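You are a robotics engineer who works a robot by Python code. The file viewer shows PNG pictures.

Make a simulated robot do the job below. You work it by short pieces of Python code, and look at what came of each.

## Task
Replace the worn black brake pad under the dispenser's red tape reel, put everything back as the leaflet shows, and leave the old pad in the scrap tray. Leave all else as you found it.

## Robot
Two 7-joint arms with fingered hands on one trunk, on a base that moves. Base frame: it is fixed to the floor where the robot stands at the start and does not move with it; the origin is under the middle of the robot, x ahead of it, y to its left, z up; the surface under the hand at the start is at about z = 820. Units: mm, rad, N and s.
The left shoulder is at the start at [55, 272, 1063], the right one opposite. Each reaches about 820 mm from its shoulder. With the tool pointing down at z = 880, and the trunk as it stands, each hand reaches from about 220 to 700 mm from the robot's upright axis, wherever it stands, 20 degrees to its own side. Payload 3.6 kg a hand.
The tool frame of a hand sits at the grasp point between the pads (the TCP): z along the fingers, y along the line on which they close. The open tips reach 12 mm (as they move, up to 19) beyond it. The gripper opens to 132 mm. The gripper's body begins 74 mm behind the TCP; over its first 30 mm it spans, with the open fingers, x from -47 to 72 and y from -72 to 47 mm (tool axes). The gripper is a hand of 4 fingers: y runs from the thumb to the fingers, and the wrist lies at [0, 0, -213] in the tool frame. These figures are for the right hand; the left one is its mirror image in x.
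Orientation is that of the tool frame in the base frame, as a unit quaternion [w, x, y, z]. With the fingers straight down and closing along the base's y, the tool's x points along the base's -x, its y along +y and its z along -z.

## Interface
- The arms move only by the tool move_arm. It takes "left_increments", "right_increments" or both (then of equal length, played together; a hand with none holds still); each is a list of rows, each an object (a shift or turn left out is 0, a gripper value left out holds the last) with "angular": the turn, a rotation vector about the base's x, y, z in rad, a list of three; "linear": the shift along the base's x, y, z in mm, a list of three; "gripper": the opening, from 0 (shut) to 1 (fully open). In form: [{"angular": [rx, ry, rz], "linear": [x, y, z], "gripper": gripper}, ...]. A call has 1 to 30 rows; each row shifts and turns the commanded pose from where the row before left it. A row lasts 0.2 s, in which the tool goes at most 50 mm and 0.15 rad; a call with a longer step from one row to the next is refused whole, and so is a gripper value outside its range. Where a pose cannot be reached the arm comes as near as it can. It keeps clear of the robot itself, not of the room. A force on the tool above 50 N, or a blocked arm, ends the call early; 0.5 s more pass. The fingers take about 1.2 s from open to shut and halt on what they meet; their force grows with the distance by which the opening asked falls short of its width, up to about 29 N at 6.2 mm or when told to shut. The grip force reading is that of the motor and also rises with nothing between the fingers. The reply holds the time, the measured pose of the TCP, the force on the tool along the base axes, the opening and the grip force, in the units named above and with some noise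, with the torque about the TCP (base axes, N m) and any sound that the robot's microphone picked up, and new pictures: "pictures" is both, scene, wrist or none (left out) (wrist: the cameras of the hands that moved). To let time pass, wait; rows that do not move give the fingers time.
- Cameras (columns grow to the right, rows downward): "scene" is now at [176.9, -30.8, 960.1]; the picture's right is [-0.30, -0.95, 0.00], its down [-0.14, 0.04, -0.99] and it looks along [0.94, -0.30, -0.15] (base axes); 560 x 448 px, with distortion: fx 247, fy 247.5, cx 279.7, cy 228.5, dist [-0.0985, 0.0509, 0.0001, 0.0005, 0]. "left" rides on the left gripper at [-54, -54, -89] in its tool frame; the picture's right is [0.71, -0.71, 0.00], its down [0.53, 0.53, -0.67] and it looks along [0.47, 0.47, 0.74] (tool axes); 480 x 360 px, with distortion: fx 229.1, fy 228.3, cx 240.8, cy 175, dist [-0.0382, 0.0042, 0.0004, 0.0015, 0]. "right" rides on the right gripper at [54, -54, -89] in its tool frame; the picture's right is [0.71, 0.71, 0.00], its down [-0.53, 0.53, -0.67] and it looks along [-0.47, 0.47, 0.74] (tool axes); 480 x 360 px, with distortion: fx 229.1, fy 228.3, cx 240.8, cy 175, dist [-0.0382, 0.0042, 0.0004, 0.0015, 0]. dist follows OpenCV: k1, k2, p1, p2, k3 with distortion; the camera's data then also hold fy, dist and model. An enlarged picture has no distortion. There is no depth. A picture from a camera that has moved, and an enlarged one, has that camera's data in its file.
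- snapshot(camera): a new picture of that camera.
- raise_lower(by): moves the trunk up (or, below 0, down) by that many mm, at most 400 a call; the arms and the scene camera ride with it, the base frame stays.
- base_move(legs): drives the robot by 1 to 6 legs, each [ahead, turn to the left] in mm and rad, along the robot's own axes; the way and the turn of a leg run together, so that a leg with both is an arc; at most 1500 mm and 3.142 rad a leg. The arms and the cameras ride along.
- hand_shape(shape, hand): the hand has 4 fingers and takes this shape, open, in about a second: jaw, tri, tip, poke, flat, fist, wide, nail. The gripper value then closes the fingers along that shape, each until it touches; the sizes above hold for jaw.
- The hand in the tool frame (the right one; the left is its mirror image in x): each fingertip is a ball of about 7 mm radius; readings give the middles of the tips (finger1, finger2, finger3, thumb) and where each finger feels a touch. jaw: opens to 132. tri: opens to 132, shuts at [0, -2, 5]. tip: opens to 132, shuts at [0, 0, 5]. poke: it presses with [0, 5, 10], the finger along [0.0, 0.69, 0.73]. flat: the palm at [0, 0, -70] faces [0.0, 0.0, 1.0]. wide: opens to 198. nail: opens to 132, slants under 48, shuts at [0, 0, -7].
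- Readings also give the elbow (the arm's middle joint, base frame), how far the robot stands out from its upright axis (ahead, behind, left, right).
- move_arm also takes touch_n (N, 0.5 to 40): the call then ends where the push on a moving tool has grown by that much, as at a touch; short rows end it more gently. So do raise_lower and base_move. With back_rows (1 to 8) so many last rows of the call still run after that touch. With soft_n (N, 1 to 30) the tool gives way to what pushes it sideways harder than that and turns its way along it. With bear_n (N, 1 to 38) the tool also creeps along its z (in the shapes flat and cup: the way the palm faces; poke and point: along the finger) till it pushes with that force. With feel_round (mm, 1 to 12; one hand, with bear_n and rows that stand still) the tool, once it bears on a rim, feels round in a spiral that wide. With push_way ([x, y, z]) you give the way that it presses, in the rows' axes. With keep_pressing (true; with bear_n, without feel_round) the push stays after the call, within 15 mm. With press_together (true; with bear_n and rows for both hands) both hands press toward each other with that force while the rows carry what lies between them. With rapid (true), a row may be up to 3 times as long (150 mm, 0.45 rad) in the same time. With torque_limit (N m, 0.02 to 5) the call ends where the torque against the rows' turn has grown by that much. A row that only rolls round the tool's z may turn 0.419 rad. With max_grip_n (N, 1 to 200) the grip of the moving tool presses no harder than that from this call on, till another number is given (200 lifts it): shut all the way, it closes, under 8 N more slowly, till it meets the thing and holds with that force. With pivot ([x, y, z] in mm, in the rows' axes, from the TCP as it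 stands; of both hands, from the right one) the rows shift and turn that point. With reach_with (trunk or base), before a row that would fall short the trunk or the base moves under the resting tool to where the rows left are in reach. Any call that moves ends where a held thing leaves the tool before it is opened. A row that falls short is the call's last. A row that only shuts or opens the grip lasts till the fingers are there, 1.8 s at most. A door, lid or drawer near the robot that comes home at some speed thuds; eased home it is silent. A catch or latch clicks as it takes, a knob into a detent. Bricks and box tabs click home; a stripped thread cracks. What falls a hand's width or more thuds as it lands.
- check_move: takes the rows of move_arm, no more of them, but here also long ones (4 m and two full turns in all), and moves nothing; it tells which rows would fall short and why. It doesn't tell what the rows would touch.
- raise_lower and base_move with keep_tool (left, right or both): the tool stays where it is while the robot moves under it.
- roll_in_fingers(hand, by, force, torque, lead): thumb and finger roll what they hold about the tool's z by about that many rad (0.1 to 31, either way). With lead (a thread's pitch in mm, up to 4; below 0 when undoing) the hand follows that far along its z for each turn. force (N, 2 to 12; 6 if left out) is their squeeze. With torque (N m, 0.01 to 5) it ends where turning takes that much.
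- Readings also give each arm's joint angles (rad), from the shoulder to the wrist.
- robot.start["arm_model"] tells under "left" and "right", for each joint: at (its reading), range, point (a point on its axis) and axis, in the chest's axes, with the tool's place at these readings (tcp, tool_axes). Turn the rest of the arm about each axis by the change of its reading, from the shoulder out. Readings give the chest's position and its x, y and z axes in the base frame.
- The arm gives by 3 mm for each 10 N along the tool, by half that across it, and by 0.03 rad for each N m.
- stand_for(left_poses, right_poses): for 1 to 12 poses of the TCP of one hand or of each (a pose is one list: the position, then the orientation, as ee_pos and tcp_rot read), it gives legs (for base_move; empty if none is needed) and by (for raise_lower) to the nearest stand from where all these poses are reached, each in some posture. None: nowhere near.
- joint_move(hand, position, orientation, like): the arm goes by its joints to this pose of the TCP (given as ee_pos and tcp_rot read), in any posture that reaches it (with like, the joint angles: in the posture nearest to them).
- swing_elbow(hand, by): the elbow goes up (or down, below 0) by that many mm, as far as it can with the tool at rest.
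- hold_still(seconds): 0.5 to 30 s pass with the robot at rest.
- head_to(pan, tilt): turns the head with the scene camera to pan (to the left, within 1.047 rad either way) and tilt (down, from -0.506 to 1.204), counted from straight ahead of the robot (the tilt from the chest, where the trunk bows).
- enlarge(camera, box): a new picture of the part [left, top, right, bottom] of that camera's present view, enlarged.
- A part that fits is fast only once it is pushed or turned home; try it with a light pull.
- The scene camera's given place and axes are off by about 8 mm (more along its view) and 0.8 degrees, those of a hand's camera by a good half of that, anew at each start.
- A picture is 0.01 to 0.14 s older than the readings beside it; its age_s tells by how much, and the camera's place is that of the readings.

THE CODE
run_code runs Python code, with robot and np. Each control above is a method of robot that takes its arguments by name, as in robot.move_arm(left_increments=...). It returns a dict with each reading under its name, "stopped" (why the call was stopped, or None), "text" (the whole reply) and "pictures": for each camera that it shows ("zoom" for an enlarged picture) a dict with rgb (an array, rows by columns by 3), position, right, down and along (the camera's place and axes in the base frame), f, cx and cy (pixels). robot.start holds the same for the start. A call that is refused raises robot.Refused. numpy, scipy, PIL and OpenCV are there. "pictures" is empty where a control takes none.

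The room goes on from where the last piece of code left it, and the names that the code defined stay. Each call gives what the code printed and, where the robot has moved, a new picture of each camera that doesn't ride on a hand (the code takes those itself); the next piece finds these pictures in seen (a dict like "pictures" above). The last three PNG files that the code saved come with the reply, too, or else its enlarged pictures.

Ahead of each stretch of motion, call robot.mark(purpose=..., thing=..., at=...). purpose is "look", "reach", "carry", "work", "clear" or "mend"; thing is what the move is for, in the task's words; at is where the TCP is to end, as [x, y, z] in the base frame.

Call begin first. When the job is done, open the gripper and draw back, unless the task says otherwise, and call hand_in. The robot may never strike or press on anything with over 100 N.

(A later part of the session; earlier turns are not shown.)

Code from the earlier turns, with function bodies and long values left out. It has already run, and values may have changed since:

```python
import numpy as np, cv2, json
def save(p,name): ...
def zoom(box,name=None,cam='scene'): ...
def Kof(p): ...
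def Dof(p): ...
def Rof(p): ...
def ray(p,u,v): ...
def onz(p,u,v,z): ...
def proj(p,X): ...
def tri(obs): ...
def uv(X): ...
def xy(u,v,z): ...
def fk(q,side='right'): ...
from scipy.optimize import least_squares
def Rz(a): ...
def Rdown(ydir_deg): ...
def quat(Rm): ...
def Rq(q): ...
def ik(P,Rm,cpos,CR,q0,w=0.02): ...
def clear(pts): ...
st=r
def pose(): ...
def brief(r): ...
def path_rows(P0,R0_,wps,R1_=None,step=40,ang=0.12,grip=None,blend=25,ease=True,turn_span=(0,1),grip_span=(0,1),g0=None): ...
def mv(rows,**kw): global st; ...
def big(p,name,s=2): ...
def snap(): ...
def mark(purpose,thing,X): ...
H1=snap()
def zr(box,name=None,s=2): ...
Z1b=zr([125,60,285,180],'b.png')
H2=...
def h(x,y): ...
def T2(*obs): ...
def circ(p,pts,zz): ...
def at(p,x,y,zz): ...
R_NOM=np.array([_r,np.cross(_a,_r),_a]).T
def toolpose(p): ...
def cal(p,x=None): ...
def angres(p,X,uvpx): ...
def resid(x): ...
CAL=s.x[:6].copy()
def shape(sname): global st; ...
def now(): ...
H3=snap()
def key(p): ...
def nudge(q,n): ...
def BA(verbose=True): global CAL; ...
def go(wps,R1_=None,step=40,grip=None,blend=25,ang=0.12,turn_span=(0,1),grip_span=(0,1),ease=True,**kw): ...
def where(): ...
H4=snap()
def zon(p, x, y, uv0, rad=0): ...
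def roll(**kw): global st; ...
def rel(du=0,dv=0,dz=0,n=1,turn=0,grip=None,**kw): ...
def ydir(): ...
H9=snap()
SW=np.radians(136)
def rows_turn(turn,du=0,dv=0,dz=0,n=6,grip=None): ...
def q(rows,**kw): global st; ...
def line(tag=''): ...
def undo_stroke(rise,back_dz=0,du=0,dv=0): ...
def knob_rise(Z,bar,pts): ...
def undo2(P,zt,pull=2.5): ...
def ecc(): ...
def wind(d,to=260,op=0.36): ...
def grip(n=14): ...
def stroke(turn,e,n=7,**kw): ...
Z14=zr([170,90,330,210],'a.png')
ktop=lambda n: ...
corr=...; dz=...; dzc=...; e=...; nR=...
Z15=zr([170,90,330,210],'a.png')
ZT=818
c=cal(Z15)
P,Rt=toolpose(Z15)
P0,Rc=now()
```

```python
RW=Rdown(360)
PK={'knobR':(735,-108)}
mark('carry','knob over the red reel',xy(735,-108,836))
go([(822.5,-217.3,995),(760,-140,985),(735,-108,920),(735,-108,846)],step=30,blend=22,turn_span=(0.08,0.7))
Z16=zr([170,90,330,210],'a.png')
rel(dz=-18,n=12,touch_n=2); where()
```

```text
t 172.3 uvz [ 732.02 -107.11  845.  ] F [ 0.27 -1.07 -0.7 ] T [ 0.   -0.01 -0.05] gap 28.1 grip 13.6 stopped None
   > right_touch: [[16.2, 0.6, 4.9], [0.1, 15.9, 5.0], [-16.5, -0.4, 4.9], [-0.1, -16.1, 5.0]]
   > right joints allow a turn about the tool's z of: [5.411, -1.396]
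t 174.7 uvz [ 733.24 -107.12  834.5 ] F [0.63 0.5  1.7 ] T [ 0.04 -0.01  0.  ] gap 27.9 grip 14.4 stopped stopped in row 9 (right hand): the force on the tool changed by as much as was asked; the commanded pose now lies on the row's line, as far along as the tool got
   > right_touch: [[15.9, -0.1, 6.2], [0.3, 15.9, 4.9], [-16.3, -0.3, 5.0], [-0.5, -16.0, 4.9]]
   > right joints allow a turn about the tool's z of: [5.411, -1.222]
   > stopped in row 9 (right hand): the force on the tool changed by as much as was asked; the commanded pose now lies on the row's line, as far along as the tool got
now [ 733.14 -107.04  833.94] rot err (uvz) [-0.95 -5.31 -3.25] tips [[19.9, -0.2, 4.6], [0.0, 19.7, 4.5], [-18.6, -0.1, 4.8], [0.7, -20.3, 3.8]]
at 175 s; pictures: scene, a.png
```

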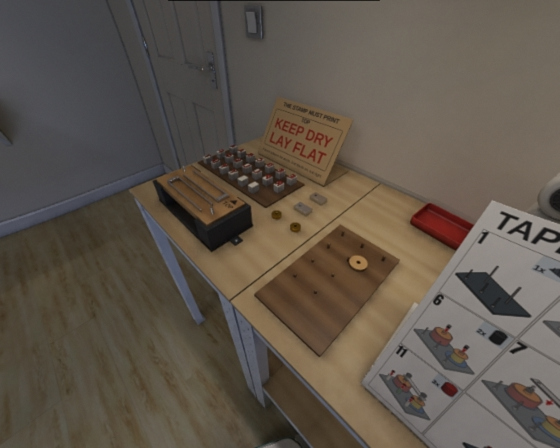

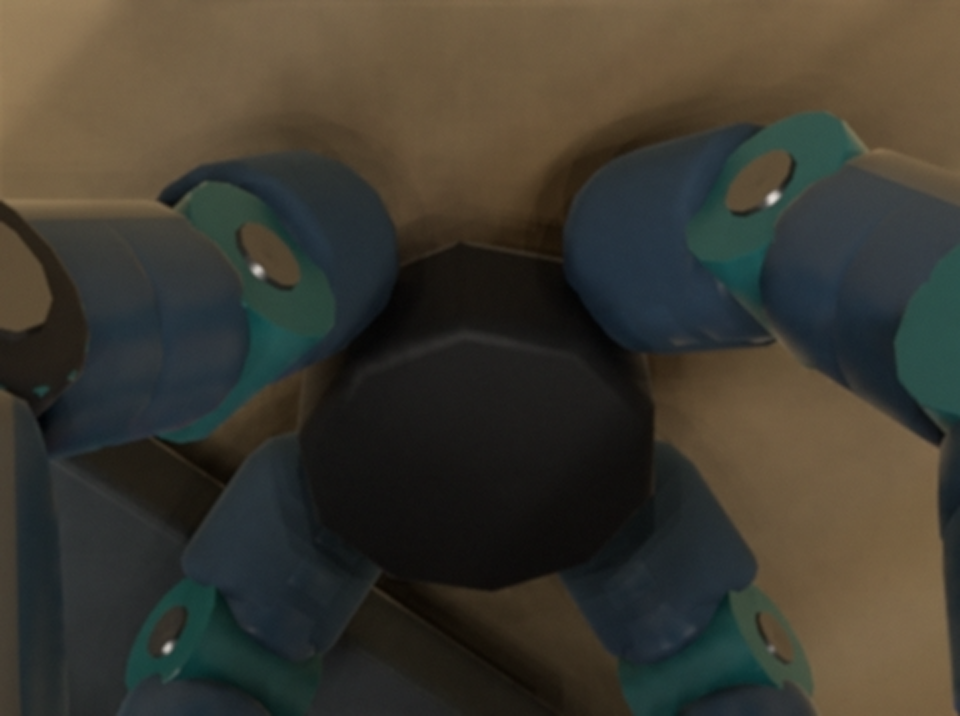

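```python
PK['knobR']=(733.2,-107.1,834.3)
mark('clear','knob over the red reel',xy(733,-107,870))
q([{'gripper':0.33}]); line('open'); Z17=zr([170,90,330,210],'c.png')
PR=np.array([821.8,-217.6])
mark('reach','washer over the red reel',xy(*PR,946.5))
go([(733.2,-107.1,930),(775,-160,990),(*PR,990),(*PR,968)],step=35,blend=25,grip=0.31,grip_span=(0.3,1))
H18=snap(); big(H18,'a.png'); Z18=zr([180,80,320,185],'b.png'); where()
```

```text
open t 176.2 [ 732.11 -104.36  835.5 ] F [0.11 1.28 1.75] Tz -0.02 gap 43.9 g 0.1 touch [None, None, [-40.0, 0.3, 0.9], None] None []
t 178.4 uvz [ 822.19 -219.05  965.2 ] F [ 0.16 -0.38  0.2 ] T [-0.01  0.01 -0.01] gap 41.6 grip 0.0 stopped None
   > right joints allow a turn about the tool's z of: [5.236, -0.698]
now [ 822.13 -218.94  963.41] rot err (uvz) [ 2.28  1.29 -2.03] tips [[27.1, 0.3, 5.1], [-0.4, 26.7, 5.3], [-27.1, -0.4, 5.0], [0.4, -26.9, 5.4]]
at 178 s; pictures: scene, c.png, a.png, b.png
```

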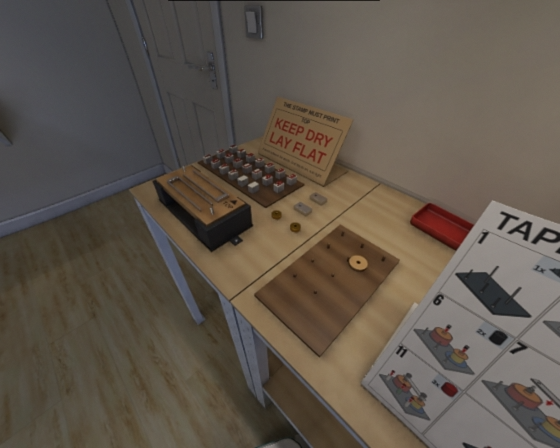

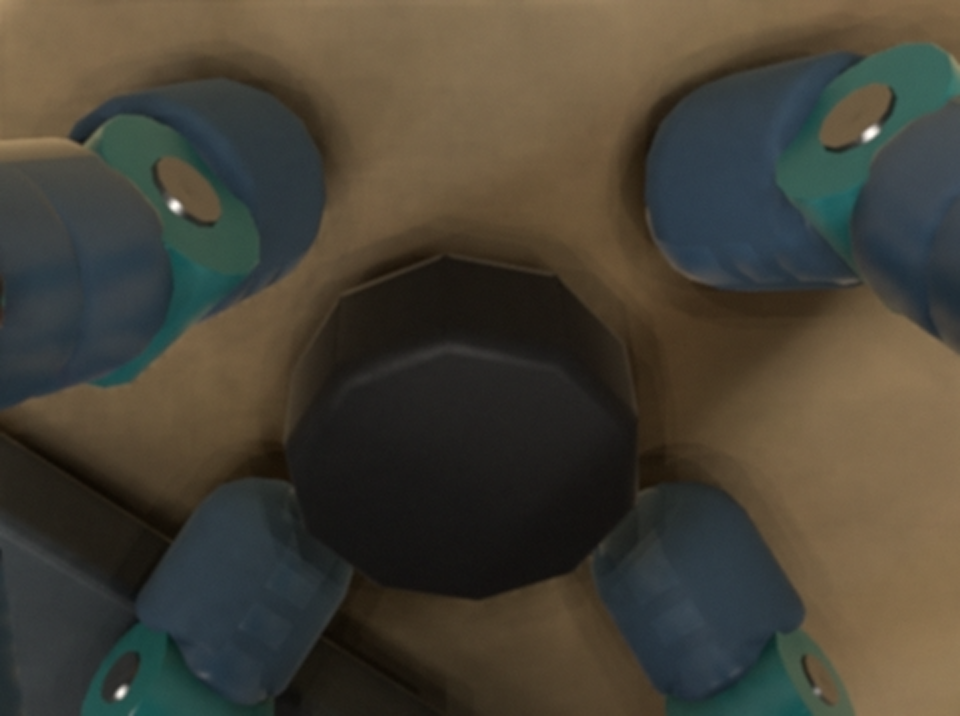

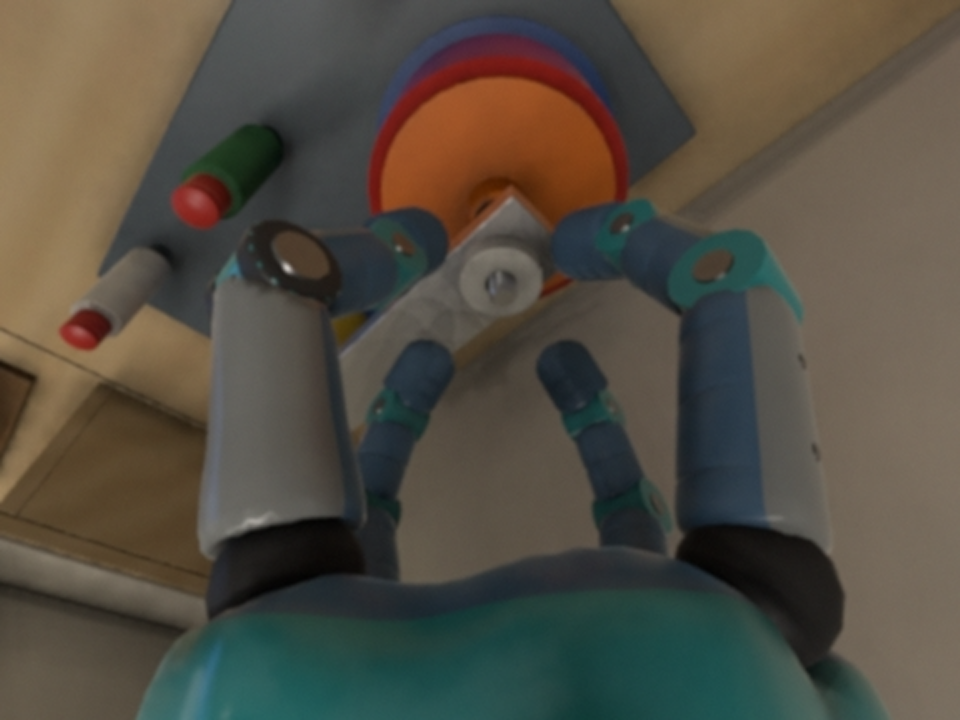

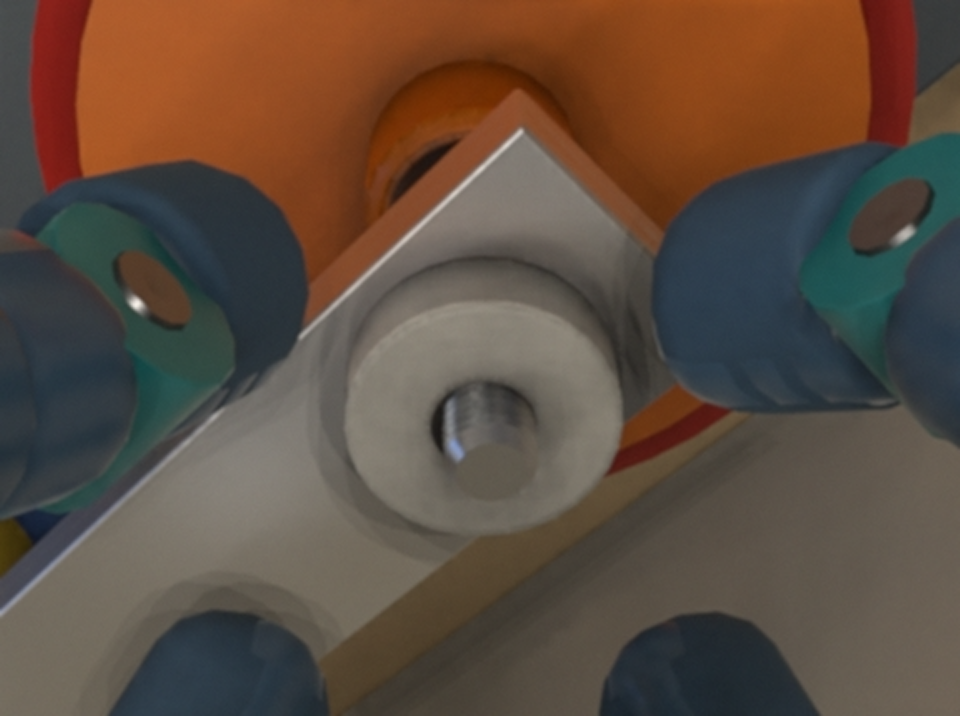

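```python
c=cal(Z18)
wt=[(346,415),(372,340),(470,301),(575,325),(621,420),(595,492),(490,536),(392,505)]
for zz in (939.5,940.5,941.5): print(zz,circ(c,wt,zz))
print('washer base',circ(c,[(362,325),(410,275),(480,258),(550,272),(600,318)],933.5))
print('hole',circ(c,[(432,425),(445,395),(480,380),(520,392),(445,455)],940.5))
pt=[(457,470),(470,446),(493,439),(520,448),(531,470),(518,492),(492,500),(468,491)]
for zz in (946,947,948,949): print('post top',zz,circ(c,pt,zz))
print('corner',at(c,522,129,933.5),at(c,0,612,933.5),at(cal(H18),694,132,826))
```

```text
939.5 (array([ 823.59, -218.78]), np.float64(24.5), 0.28)
940.5 (array([ 823.08, -218.34]), np.float64(24.3), 0.27)
941.5 (array([ 822.57, -217.9 ]), np.float64(24.1), 0.27)
washer base (array([ 822.81, -218.17]), np.float64(23.7), 0.07)
hole (array([ 823.13, -218.42]), np.float64(9.0), 0.04)
post top 946 (array([ 824.22, -218.48]), np.float64(6.2), 0.04)
post top 947 (array([ 823.67, -218.02]), np.float64(6.2), 0.04)
post top 948 (array([ 823.12, -217.56]), np.float64(6.1), 0.04)
post top 949 (array([ 822.58, -217.1 ]), np.float64(6.1), 0.04)
corner [ 808.36 -200.07  933.5 ] [ 808.59 -271.98  933.5 ] [ 882.43 -145.35  826.  ]
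at 178 s; pictures: none, as the robot has not moved
```

```python
PR=np.array([822.9,-218.0])
rows=rows_turn(0,0.8,0.9,-12,n=2)+rows_turn(0,0,0,-7.5,n=5)
mv(rows,touch_n=2); where()
```

```text
t 180.3 uvz [ 824.09 -218.87  949.9 ] F [-0.1  -2.65  8.8 ] T [-0.29 -0.   -0.04] gap 41.9 grip 0.1 stopped None
   > right joints allow a turn about the tool's z of: [5.236, -0.698]
now [ 823.72 -218.08  950.24] rot err (uvz) [-3.6  -4.55 -4.21] tips [[27.1, 0.3, 5.1], [-0.4, 26.7, 5.3], [-26.2, 0.4, 4.5], [0.4, -26.9, 5.4]]
at 180 s; pictures: scene
```

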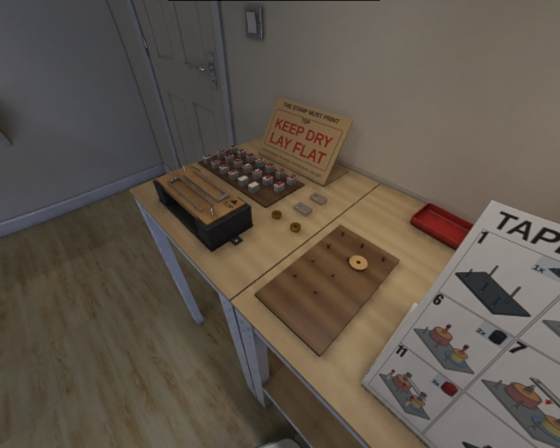

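```python
Z19=zr([180,80,320,185],'a.png')
rel(-0.5,0,3.0,n=1); line()
q([{'gripper':0.0}],max_grip_n=10); line('grip'); print(st['right_fingertips'])
Z20=zr([180,80,320,185],'b.png'); where()
```

```text
t 182.1 uvz [ 823.15 -218.71  950.7 ] F [ 0.07 -1.1   5.2 ] T [-0.13 -0.02 -0.01] gap 41.8 grip 0.1 stopped None
   > right joints allow a turn about the tool's z of: [5.236, -0.698]
 t 182.1 [ 823.15 -218.71  950.7 ] F [ 0.07 -1.1   5.2 ] Tz -0.01 gap 41.8 g 0.1 touch None None []
grip t 183.6 [ 822.3  -218.43  952.8 ] F [-0.04 -1.45  5.82] Tz 0.02 gap 23.5 g 0.0 touch [None, None, [-9.9, 0.8, 5.2], None] None []
[[21.6, -0.6, 5.9], [-0.3, 16.4, 4.8], [-16.5, -0.7, 5.6], [-0.1, -18.1, 4.8]]
now [ 822.59 -219.18  952.1 ] rot err (uvz) [-2.2   0.32 -2.11] tips [[21.6, -0.6, 5.9], [-0.3, 16.4, 4.8], [-16.5, -0.7, 5.6], [-0.1, -18.1, 4.8]]
at 184 s; pictures: scene, a.png, b.png
```

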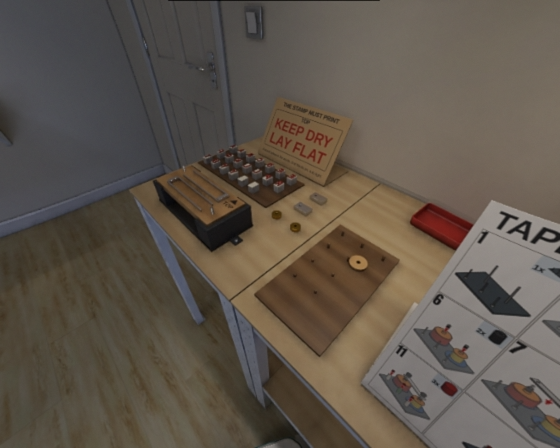

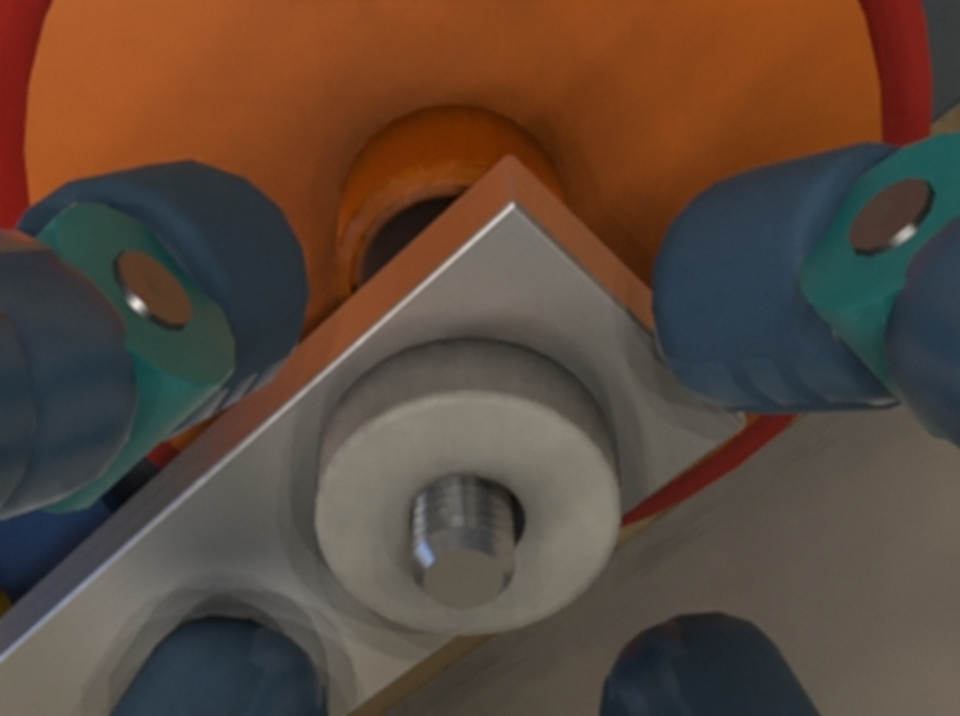

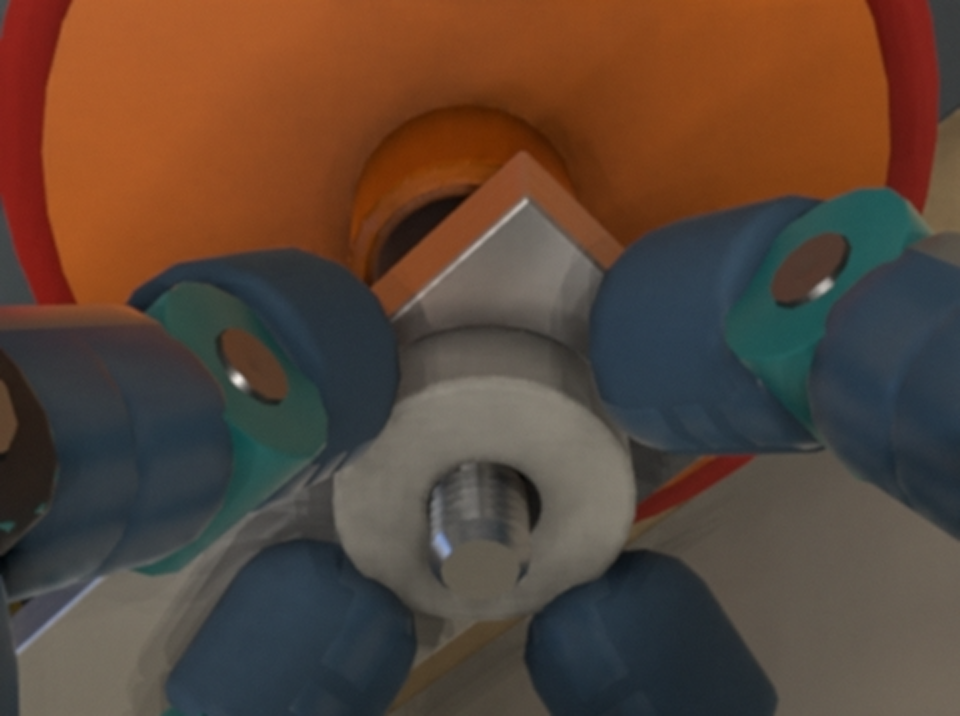

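```python
q(rows_turn(0,0,0.4,2.0,n=1,grip=0.0)+[{},{}],max_grip_n=10); line('grip'); print(st['right_fingertips'])
Z21=zr([180,80,320,185],'b.png'); where()
```

```text
grip t 184.4 [ 823.19 -219.61  951.7 ] F [ 0.26 -2.71  0.79] Tz -0.01 gap 21.9 g 10.4 touch [[13.4, -1.6, 4.5], [1.2, 10.0, 3.5], [-8.4, 1.3, 5.7], [0.2, -12.4, 3.5]] None []
[[17.2, 0.0, 3.3], [-0.3, 14.2, 3.9], [-13.1, -0.3, 4.8], [-0.2, -15.7, 4.3]]
now [ 822.95 -218.57  950.9 ] rot err (uvz) [ 1.25  0.58 -3.4 ] tips [[17.2, 0.0, 3.3], [-0.3, 14.2, 3.9], [-13.1, -0.3, 4.8], [-0.2, -15.7, 4.3]]
at 184 s; pictures: scene, b.png
```

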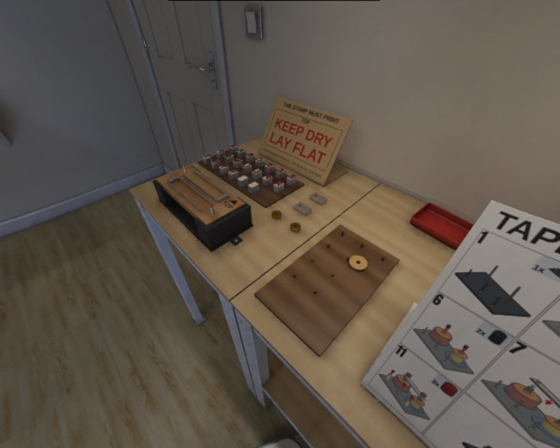

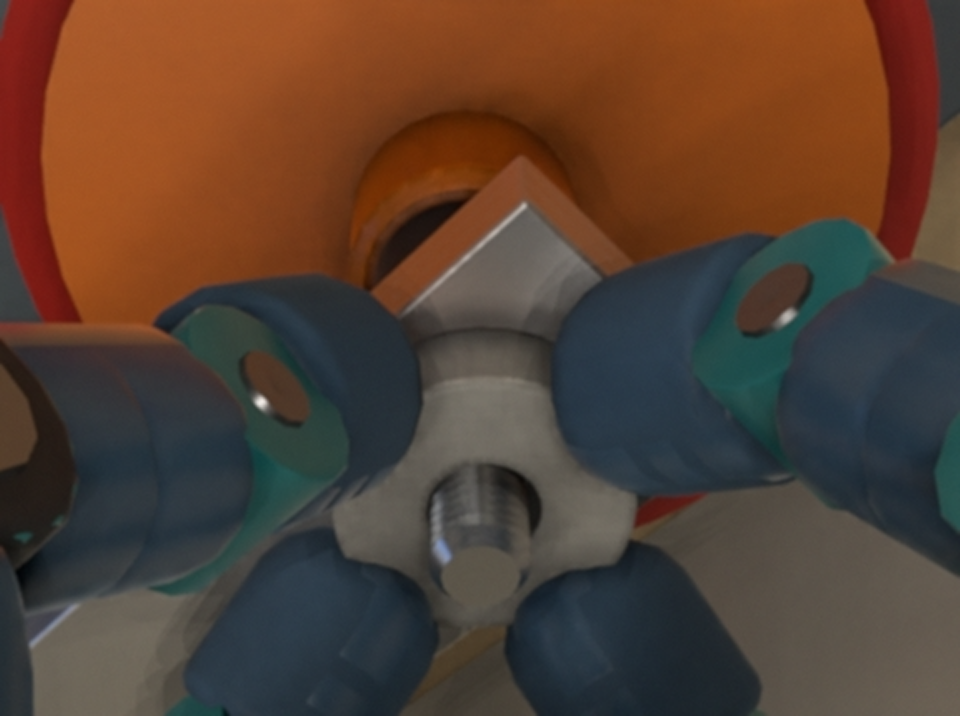

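```python
CAL[:3]+=R_NOM.T@np.array([0,0,-5.7]); ZT=822.7; ZBAR=939.2; ZPOST=953.6
mark('carry','washer over the red reel',xy(725,-48,835))
mv(rows_turn(0,0,-0.5,16,n=4)); Z22=zr([180,80,320,185],'a.png'); print(st['right_fingertips'])
```

```text
t 185.7 uvz [ 823.02 -216.5   970.  ] F [-0.12  0.79  0.6 ] T [ 0.    0.04 -0.04] gap 21.1 grip 7.2 stopped None
   > right_touch: [[12.8, -2.0, 10.4], [0.2, 7.5, 5.0], [-9.1, 0.0, 5.3], [1.4, -12.9, 9.5]]
   > right joints allow a turn about the tool's z of: [5.236, -0.698]
[[14.7, 0.1, 2.5], [0.7, 12.1, 2.8], [-13.2, 0.2, 4.3], [0.5, -12.5, 3.7]]
at 186 s; pictures: scene, a.png
```

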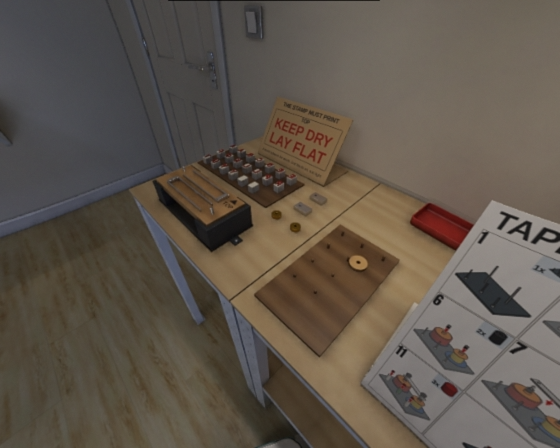

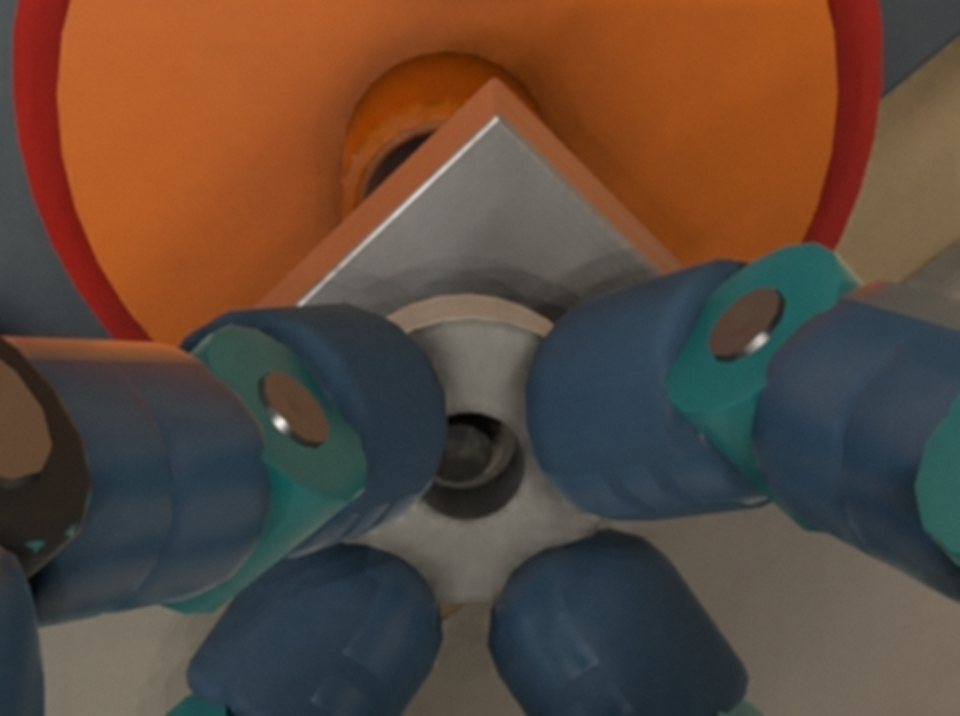

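```python
def fit_circle3d(c,pts,D,guess):
    # pose of a circle of known diameter from rim pixels
    rays=[ray(c,*h(x,y)) for x,y in pts]
    def f(x):
        n=np.array([x[3],x[4],1.]); n/=np.linalg.norm(n); out=[]
        for (o,d),Dk in zip(rays,D):
            o_=uv(o); d_=uv(d); t=((x[:3]-o_)@n)/(d_@n); out.append(np.linalg.norm(o_+t*d_-x[:3])-Dk/2)
        return np.r_[out,0.05*x[3:]]
    s=least_squares(f,np.r_[guess]); return s.x[:3],np.degrees(np.arctan(s.x[3:])),np.round(np.std(s.fun),2)
c=cal(Z22)
pts=[(410,333),(470,320),(540,336),(445,600),(490,601),(365,540),(600,527),(468,413),(523,465),(470,519),(432,503),(508,430)]
D=[24]*7+[9]*5
for g in ([823,-217,962,0,0],[823,-217,962,-0.25,0.25],[823,-217,962,0.25,-0.25]): print(fit_circle3d(c,pts,D,g))
print('post top',at(c,462,452,ZPOST),'corner',at(c,497,119,ZBAR)); where()
```

```text
(array([ 823.63, -217.91,  957.75]), array([-29.55,   4.46]), np.float64(0.14))
(array([ 823.63, -217.91,  957.75]), array([-29.55,   4.46]), np.float64(0.14))
(array([ 823.63, -217.91,  957.75]), array([-29.55,   4.46]), np.float64(0.14))
post top [ 824.29 -219.41  953.6 ] corner [ 809.65 -200.92  939.2 ]
now [ 823.39 -217.46  969.1 ] rot err (uvz) [ 3.79 -1.87 -2.48] tips [[14.7, 0.1, 2.5], [0.7, 12.1, 2.8], [-13.2, 0.2, 4.3], [0.5, -12.5, 3.7]]
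at 186 s; pictures: none, as the robot has not moved
```

```python
mark('mend','washer over the red reel',xy(823,-218,958))
mv(rows_turn(0,-1.0,-0.5,-6,n=4),touch_n=3); Z23=zr([180,80,320,185],'a.png')
```

```text
t 187.0 uvz [ 822.99 -217.62  964.  ] F [ 0.4  -0.65  0.7 ] T [ 0.02 -0.01  0.  ] gap 21.2 grip 10.4 stopped stopped in row 4 (right hand): the force on the tool changed by as much as was asked; the commanded pose now lies on the row's line, as far along as the tool got
   > right_touch: [[13.4, -1.1, 10.1], [-0.5, 7.9, 5.1], [-8.7, -0.9, 4.8], [-0.1, -13.7, 9.7]]
   > right joints allow a turn about the tool's z of: [5.236, -0.698]
   > stopped in row 4 (right hand): the force on the tool changed by as much as was asked; the commanded pose now lies on the row's line, as far along as the tool got
at 187 s; pictures: scene, a.png
```

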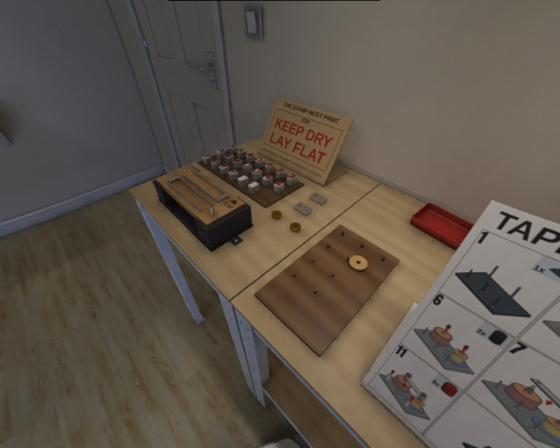

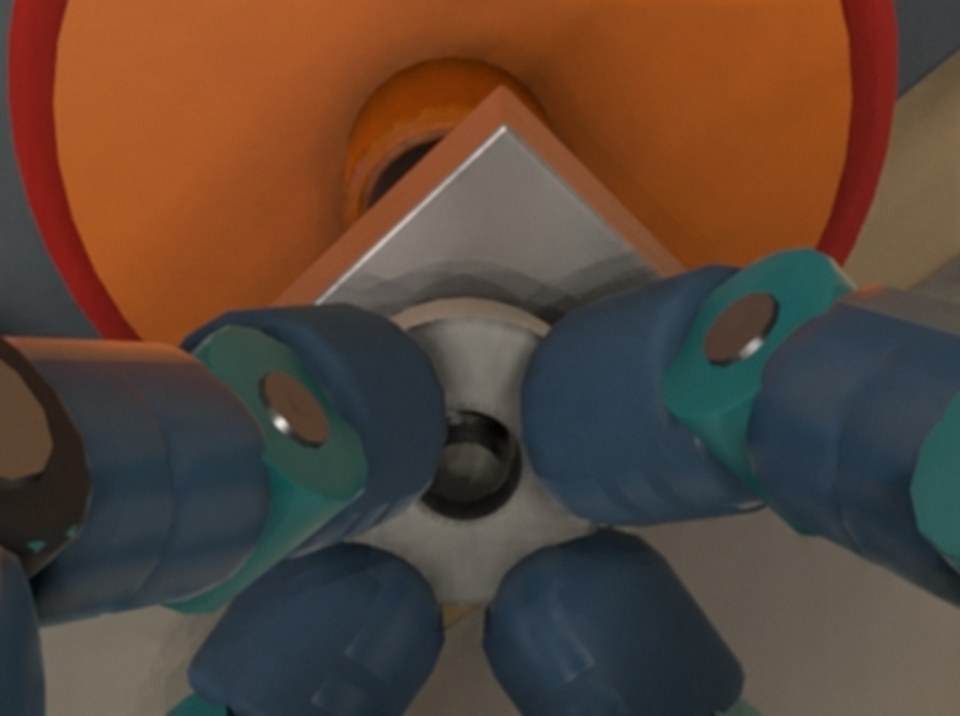

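```python
mv([{},{},{},{},{},{}],bear_n=3,max_grip_n=5); Z24=zr([180,80,320,185],'a.png'); print(st['right_fingertips']); where()
```

```text
t 188.7 uvz [ 822.61 -217.78  963.9 ] F [ 3.06 -2.16  2.2 ] T [ 0.   -0.03  0.02] gap 21.5 grip 4.8 stopped None
   > left_mean force: [0.02, 0.0, -0.02]
   > right_mean force: [1.56, -1.99, 2.15]
   > right_touch: [[12.7, 0.0, 9.5], [-0.7, 7.9, 4.8], [-8.3, 0.9, 6.4], [0.6, -13.7, 10.4]]
   > right joints allow a turn about the tool's z of: [5.236, -0.698]
[[13.4, 0.3, 2.8], [-0.2, 13.1, 2.5], [-14.2, -0.2, 4.4], [0.5, -12.5, 3.7]]
now [ 823.75 -217.37  963.72] rot err (uvz) [ 3.26 -1.81 -2.85] tips [[13.4, 0.3, 2.8], [-0.2, 13.1, 2.5], [-14.2, -0.2, 4.4], [0.5, -12.5, 3.7]]
at 189 s; pictures: scene, a.png
```

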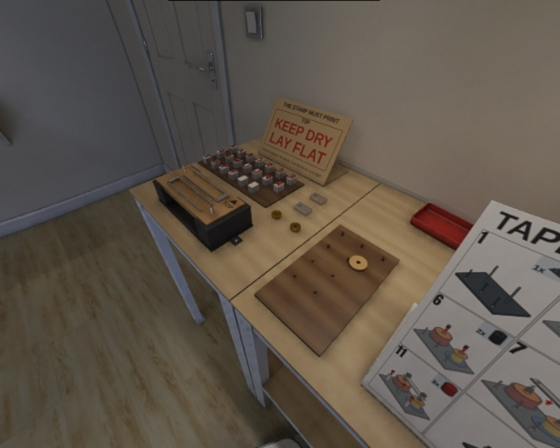

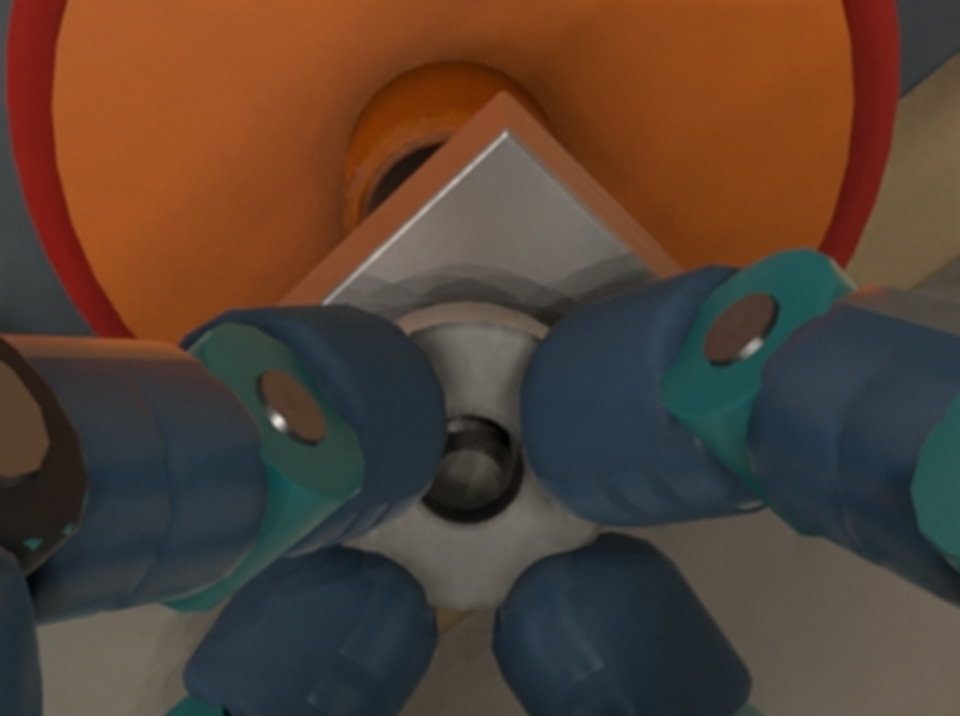

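```python
mark('carry','washer over the red reel',xy(725,-48,838))
mv(rows_turn(0,0.8,0,14,n=4)); Z25=zr([180,80,320,185],'a.png'); print(st['right_fingertips']); where()
```

```text
t 189.8 uvz [ 822.86 -219.46  968.6 ] F [-0.04 -1.73  6.3 ] T [-0.03 -0.02  0.01] gap 18.8 grip 4.4 stopped stopped in row 3 (right hand): the held thing left the tool; the commanded pose is now the measured one
   > right_touch: [[9.4, 4.2, 10.9], [0.4, 7.4, 8.0], [-4.9, -1.8, 8.8], [-2.9, -9.0, 6.7]]
   > right joints allow a turn about the tool's z of: [5.061, -0.698]
   > stopped in row 3 (right hand): the held thing left the tool; the commanded pose is now the measured one
[[11.6, -0.6, 1.9], [-0.6, 10.5, 2.3], [-7.9, 0.6, 2.3], [0.5, -12.5, 3.7]]
now [ 823.59 -218.3   968.27] rot err (uvz) [ 3.06 -0.59 -2.66] tips [[11.6, -0.6, 1.9], [-0.6, 10.5, 2.3], [-7.9, 0.6, 2.3], [0.5, -12.5, 3.7]]
at 190 s; pictures: scene, a.png
```

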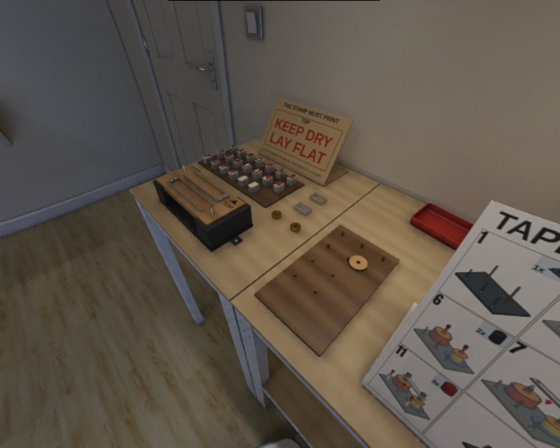

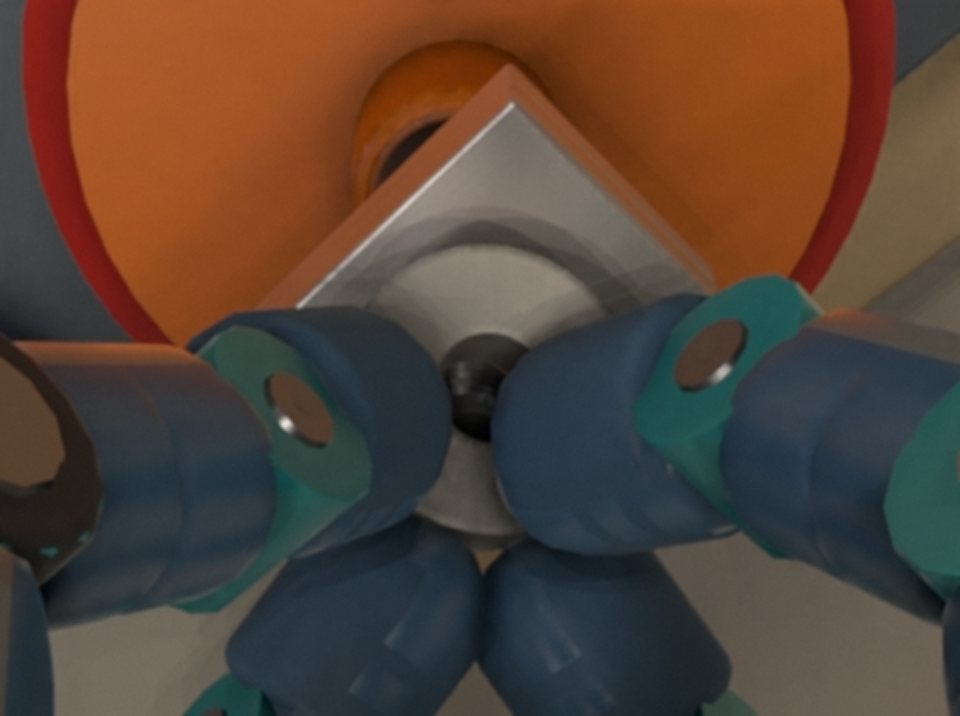

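```python
Z26=zr([215,110,285,170],'a.png')
c=cal(Z25)
pts=[(378,297),(420,258),(483,245),(550,262),(600,305),(425,517),(470,533),(520,528),(445,365),(485,333),(528,355),(455,428),(485,441)]
D=[24]*8+[9]*5
for g in ([823,-217,955,-0.6,0.6],[823,-217,955,-0.9,0.9],[823,-217,955,-0.3,0.3]): print(fit_circle3d(c,pts,D,g))
print('corner',at(c,512,103,ZBAR),' post px',proj(c,xy(*(at(c,512,103,ZBAR)[:2]+[14.5,-17.9]),ZPOST))*2)
```

```text
(array([ 821.5 , -214.16,  952.82]), array([-19.97,  38.18]), np.float64(0.11))
(array([ 821.5 , -214.16,  952.82]), array([-19.97,  38.18]), np.float64(0.11))
(array([ 821.5 , -214.16,  952.82]), array([-19.97,  38.18]), np.float64(0.11))
corner [ 809.41 -199.76  939.2 ]  post px [[479.23 435.43]]
at 190 s; pictures: a.png
```

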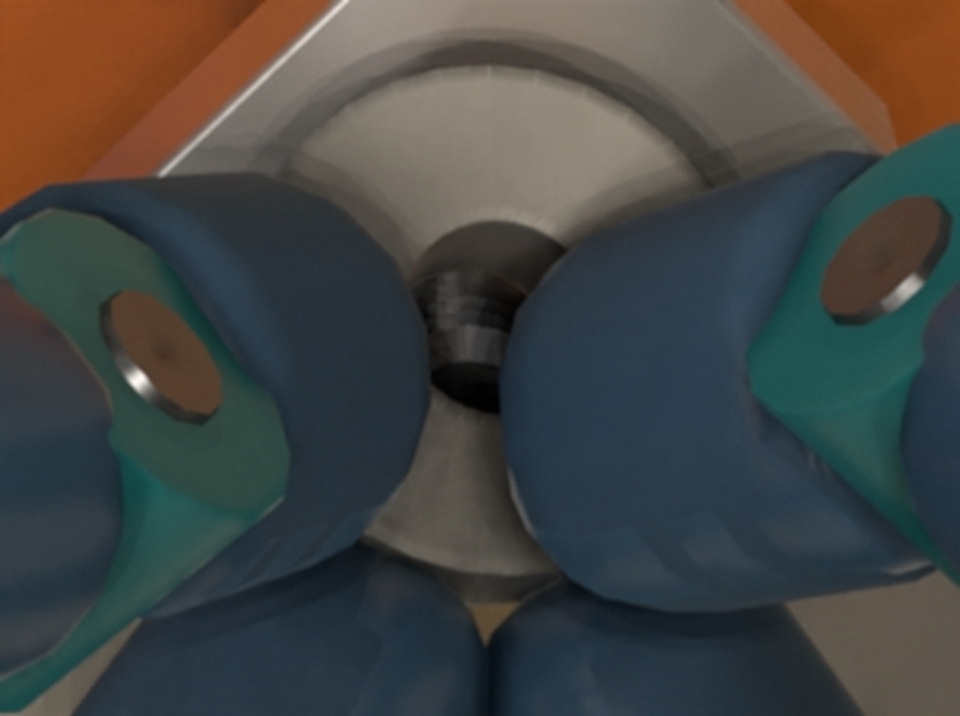

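```python
mark('mend','washer over the red reel',xy(823.6,-218.3,966))
mv([{'gripper':0.17,'linear':[float(x) for x in xy(0.3,-0.5,-0.5)]},{'gripper':0.21,'linear':[float(x) for x in xy(0.3,-0.5,-0.5)]},{'gripper':0.26,'linear':[0,0,-0.3]},{'gripper':0.31}])
Z27=zr([180,80,320,185],'a.png'); print(st['right_fingertips']); where()
```

```text
t 192.4 uvz [ 822.97 -218.83  965.5 ] F [-0.24  0.27 -0.4 ] T [-0.    0.01 -0.01] gap 40.6 grip 0.1 stopped None
   > right joints allow a turn about the tool's z of: [5.236, -0.698]
[[26.8, -0.2, 5.2], [0.1, 27.7, 4.8], [-26.5, -0.2, 4.5], [0.1, -27.0, 5.2]]
now [ 823.24 -218.12  965.21] rot err (uvz) [ 2.08  1.48 -2.93] tips [[26.8, -0.2, 5.2], [0.1, 27.7, 4.8], [-26.5, -0.2, 4.5], [0.1, -27.0, 5.2]]
at 192 s; pictures: scene, a.png
```

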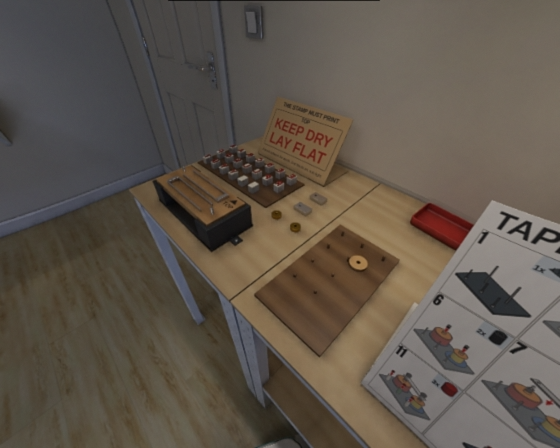

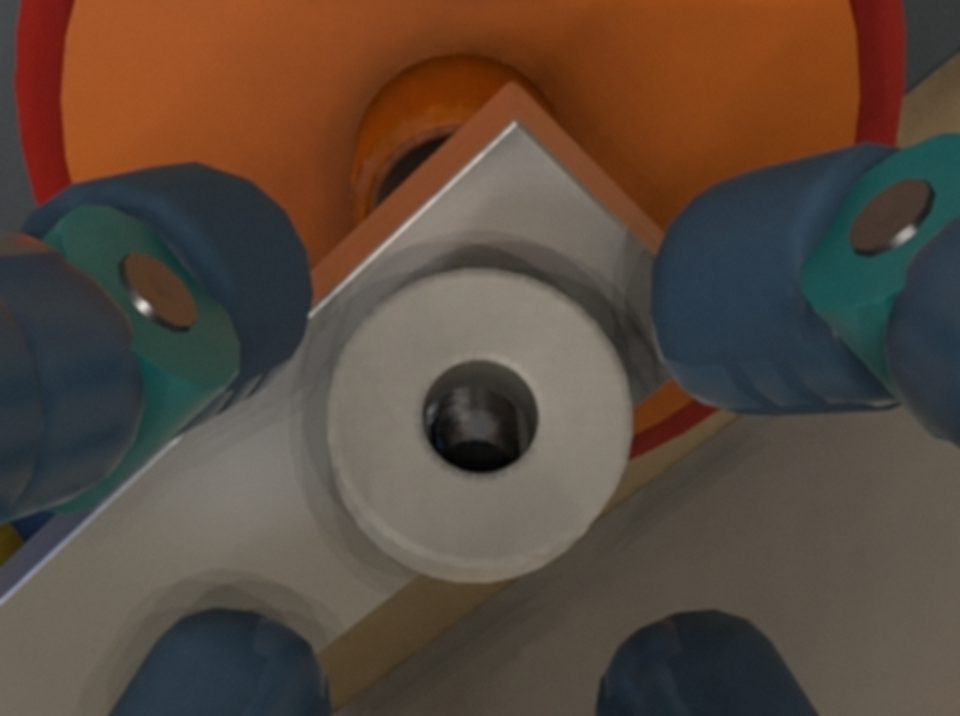

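```python
c=cal(Z27)
pts=[(328,420),(370,312),(480,268),(590,310),(634,425),(590,525),(480,567),(372,525),(422,417),(480,360),(538,417),(480,474),(440,375),(521,457)]
D=[24]*8+[9]*6
for g in ([823,-217,955,-0.6,0.6],[823,-217,955,-0.9,0.9],[823,-217,955,-0.3,0.3]): print(fit_circle3d(c,pts,D,g))
print('corner',at(c,515,123,ZBAR))
print(st['right_joint angles'])
```

```text
(array([ 818.71, -213.25,  957.75]), array([-21.62,  15.12]), np.float64(0.14))
(array([ 818.1 , -212.61,  958.55]), array([-38.94,  37.24]), np.float64(0.06))
(array([ 818.1 , -212.61,  958.55]), array([-38.94,  37.24]), np.float64(0.06))
corner [ 809.37 -199.78  939.2 ]
[0.208, 1.653, -0.956, 1.532, -1.412, 0.819, -2.187]
at 192 s; pictures: none, as the robot has not moved
```

```python
shape('tip')
mark('mend','washer over the red reel',xy(820.7,-215.3,959.3))
go([(820.7,-215.3,959.5)],Rdown(400),step=3,ang=0.13,grip=0.30)
q([{},{}]); line(); print(st['right_fingertips'],st['right_joint angles'])
Z28=zr([180,90,320,195],'a.png'); where()
```

```text
t 193.3 uvz [ 822.97 -218.83  965.6 ] F [ 0.64 -0.21  0.9 ] T [-0.03 -0.03 -0.02] gap 131.4 grip 0.0 stopped None
[[89.1, 0.2, -4.2], [-0.5, 71.2, 5.4], [-90.6, -0.4, -6.0], [-0.5, -71.2, 5.9]]
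t 195.4 uvz [ 820.13 -216.13  959.5 ] F [0.4  0.06 0.3 ] T [-0.    0.01 -0.01] gap 42.8 grip 0.0 stopped None
   > right joints allow a turn about the tool's z of: [5.76, 0.0]
 t 196.3 [ 820.46 -215.68  959.4 ] F [-0.05  0.15  0.03] Tz 0.01 gap 39.4 g 0.1 touch None None []
[[94.5, 0.0, -8.4], [0.2, 26.4, 5.0], [-91.2, 0.1, -4.4], [0.1, -26.8, 4.7]] [0.19, 1.632, -0.932, 1.529, -1.44, 0.826, -2.873]
now [ 820.79 -215.78  958.77] rot err (uvz) [  3.    -0.95 697.65] tips [[94.5, 0.0, -8.4], [0.2, 26.4, 5.0], [-91.2, 0.1, -4.4], [0.1, -26.8, 4.7]]
at 196 s; pictures: scene, a.png
```

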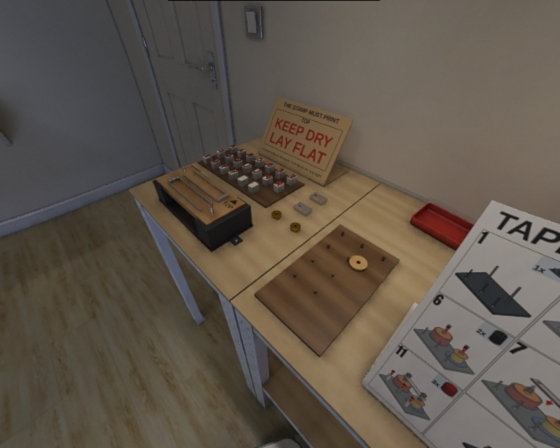

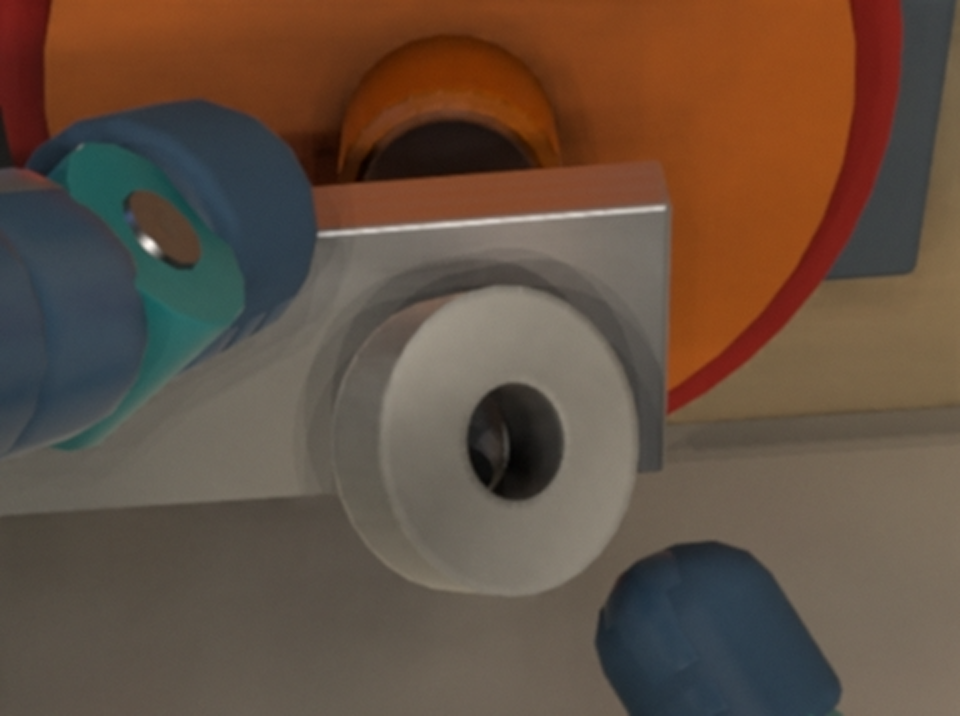

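```python
c=cal(Z28)
print(T2((cal(Z27),480,417),(c,515,441)))
pts=[(380,445),(415,335),(505,287),(595,325),(638,440),(605,550),(512,596),(420,555),(467,441),(512,383),(564,441),(518,500)]
D=[24.2]*8+[9]*4
print(fit_circle3d(c,pts,D,[819,-213,957,-0.6,0.6]))
print('corner',at(c,668,207,ZBAR))
```

```text
(array([ 818.14, -212.72,  958.19]), [0.18, 0.18])
(array([ 819.25, -212.55,  956.68]), array([-36.35,  38.6 ]), np.float64(0.08))
corner [ 809.49 -198.89  939.2 ]
at 196 s; pictures: none, as the robot has not moved
```

```python
q(rows_turn(0,-0.5,0.9,1.0,n=1)+[{'gripper':0.0},{},{}],max_grip_n=5); line('grip'); print(st['right_fingertips'])
Z29=zr([180,90,320,195],'a.png')
mark('carry','washer over the red reel',xy(725,-48,838))
if st['right_grip_force']>3 and st['right_finger_gap']>15:
    q(rows_turn(0,-3,3,5,n=2)+rows_turn(0,0,0,10,n=2)); line('lift'); print(st['right_fingertips'])
    Z30=zr([180,90,320,195],'b.png')
```

```text
grip t 198.6 [ 820.73 -215.43  959.2 ] F [-0.13 -0.23  0.07] Tz 0.01 gap 17.7 g 5.3 touch [None, [0.3, 12.2, 5.9], None, [0.1, -11.2, 3.7]] None []
[[85.1, -0.5, -2.0], [0.0, 15.1, 5.2], [-84.5, 0.6, 0.0], [0.5, -14.6, 5.3]]
lift t 199.8 [ 817.04 -211.14  973.8 ] F [-0.14  0.28  0.3 ] Tz -0.02 gap 18.1 g 5.2 touch [None, [-0.2, 10.8, 5.3], None, [-0.5, -11.2, 5.2]] None []
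[[79.2, 0.5, 0.9], [0.0, 15.1, 5.2], [-79.7, 0.5, 1.2], [0.5, -14.6, 5.3]]
at 200 s; pictures: scene, a.png, b.png
```

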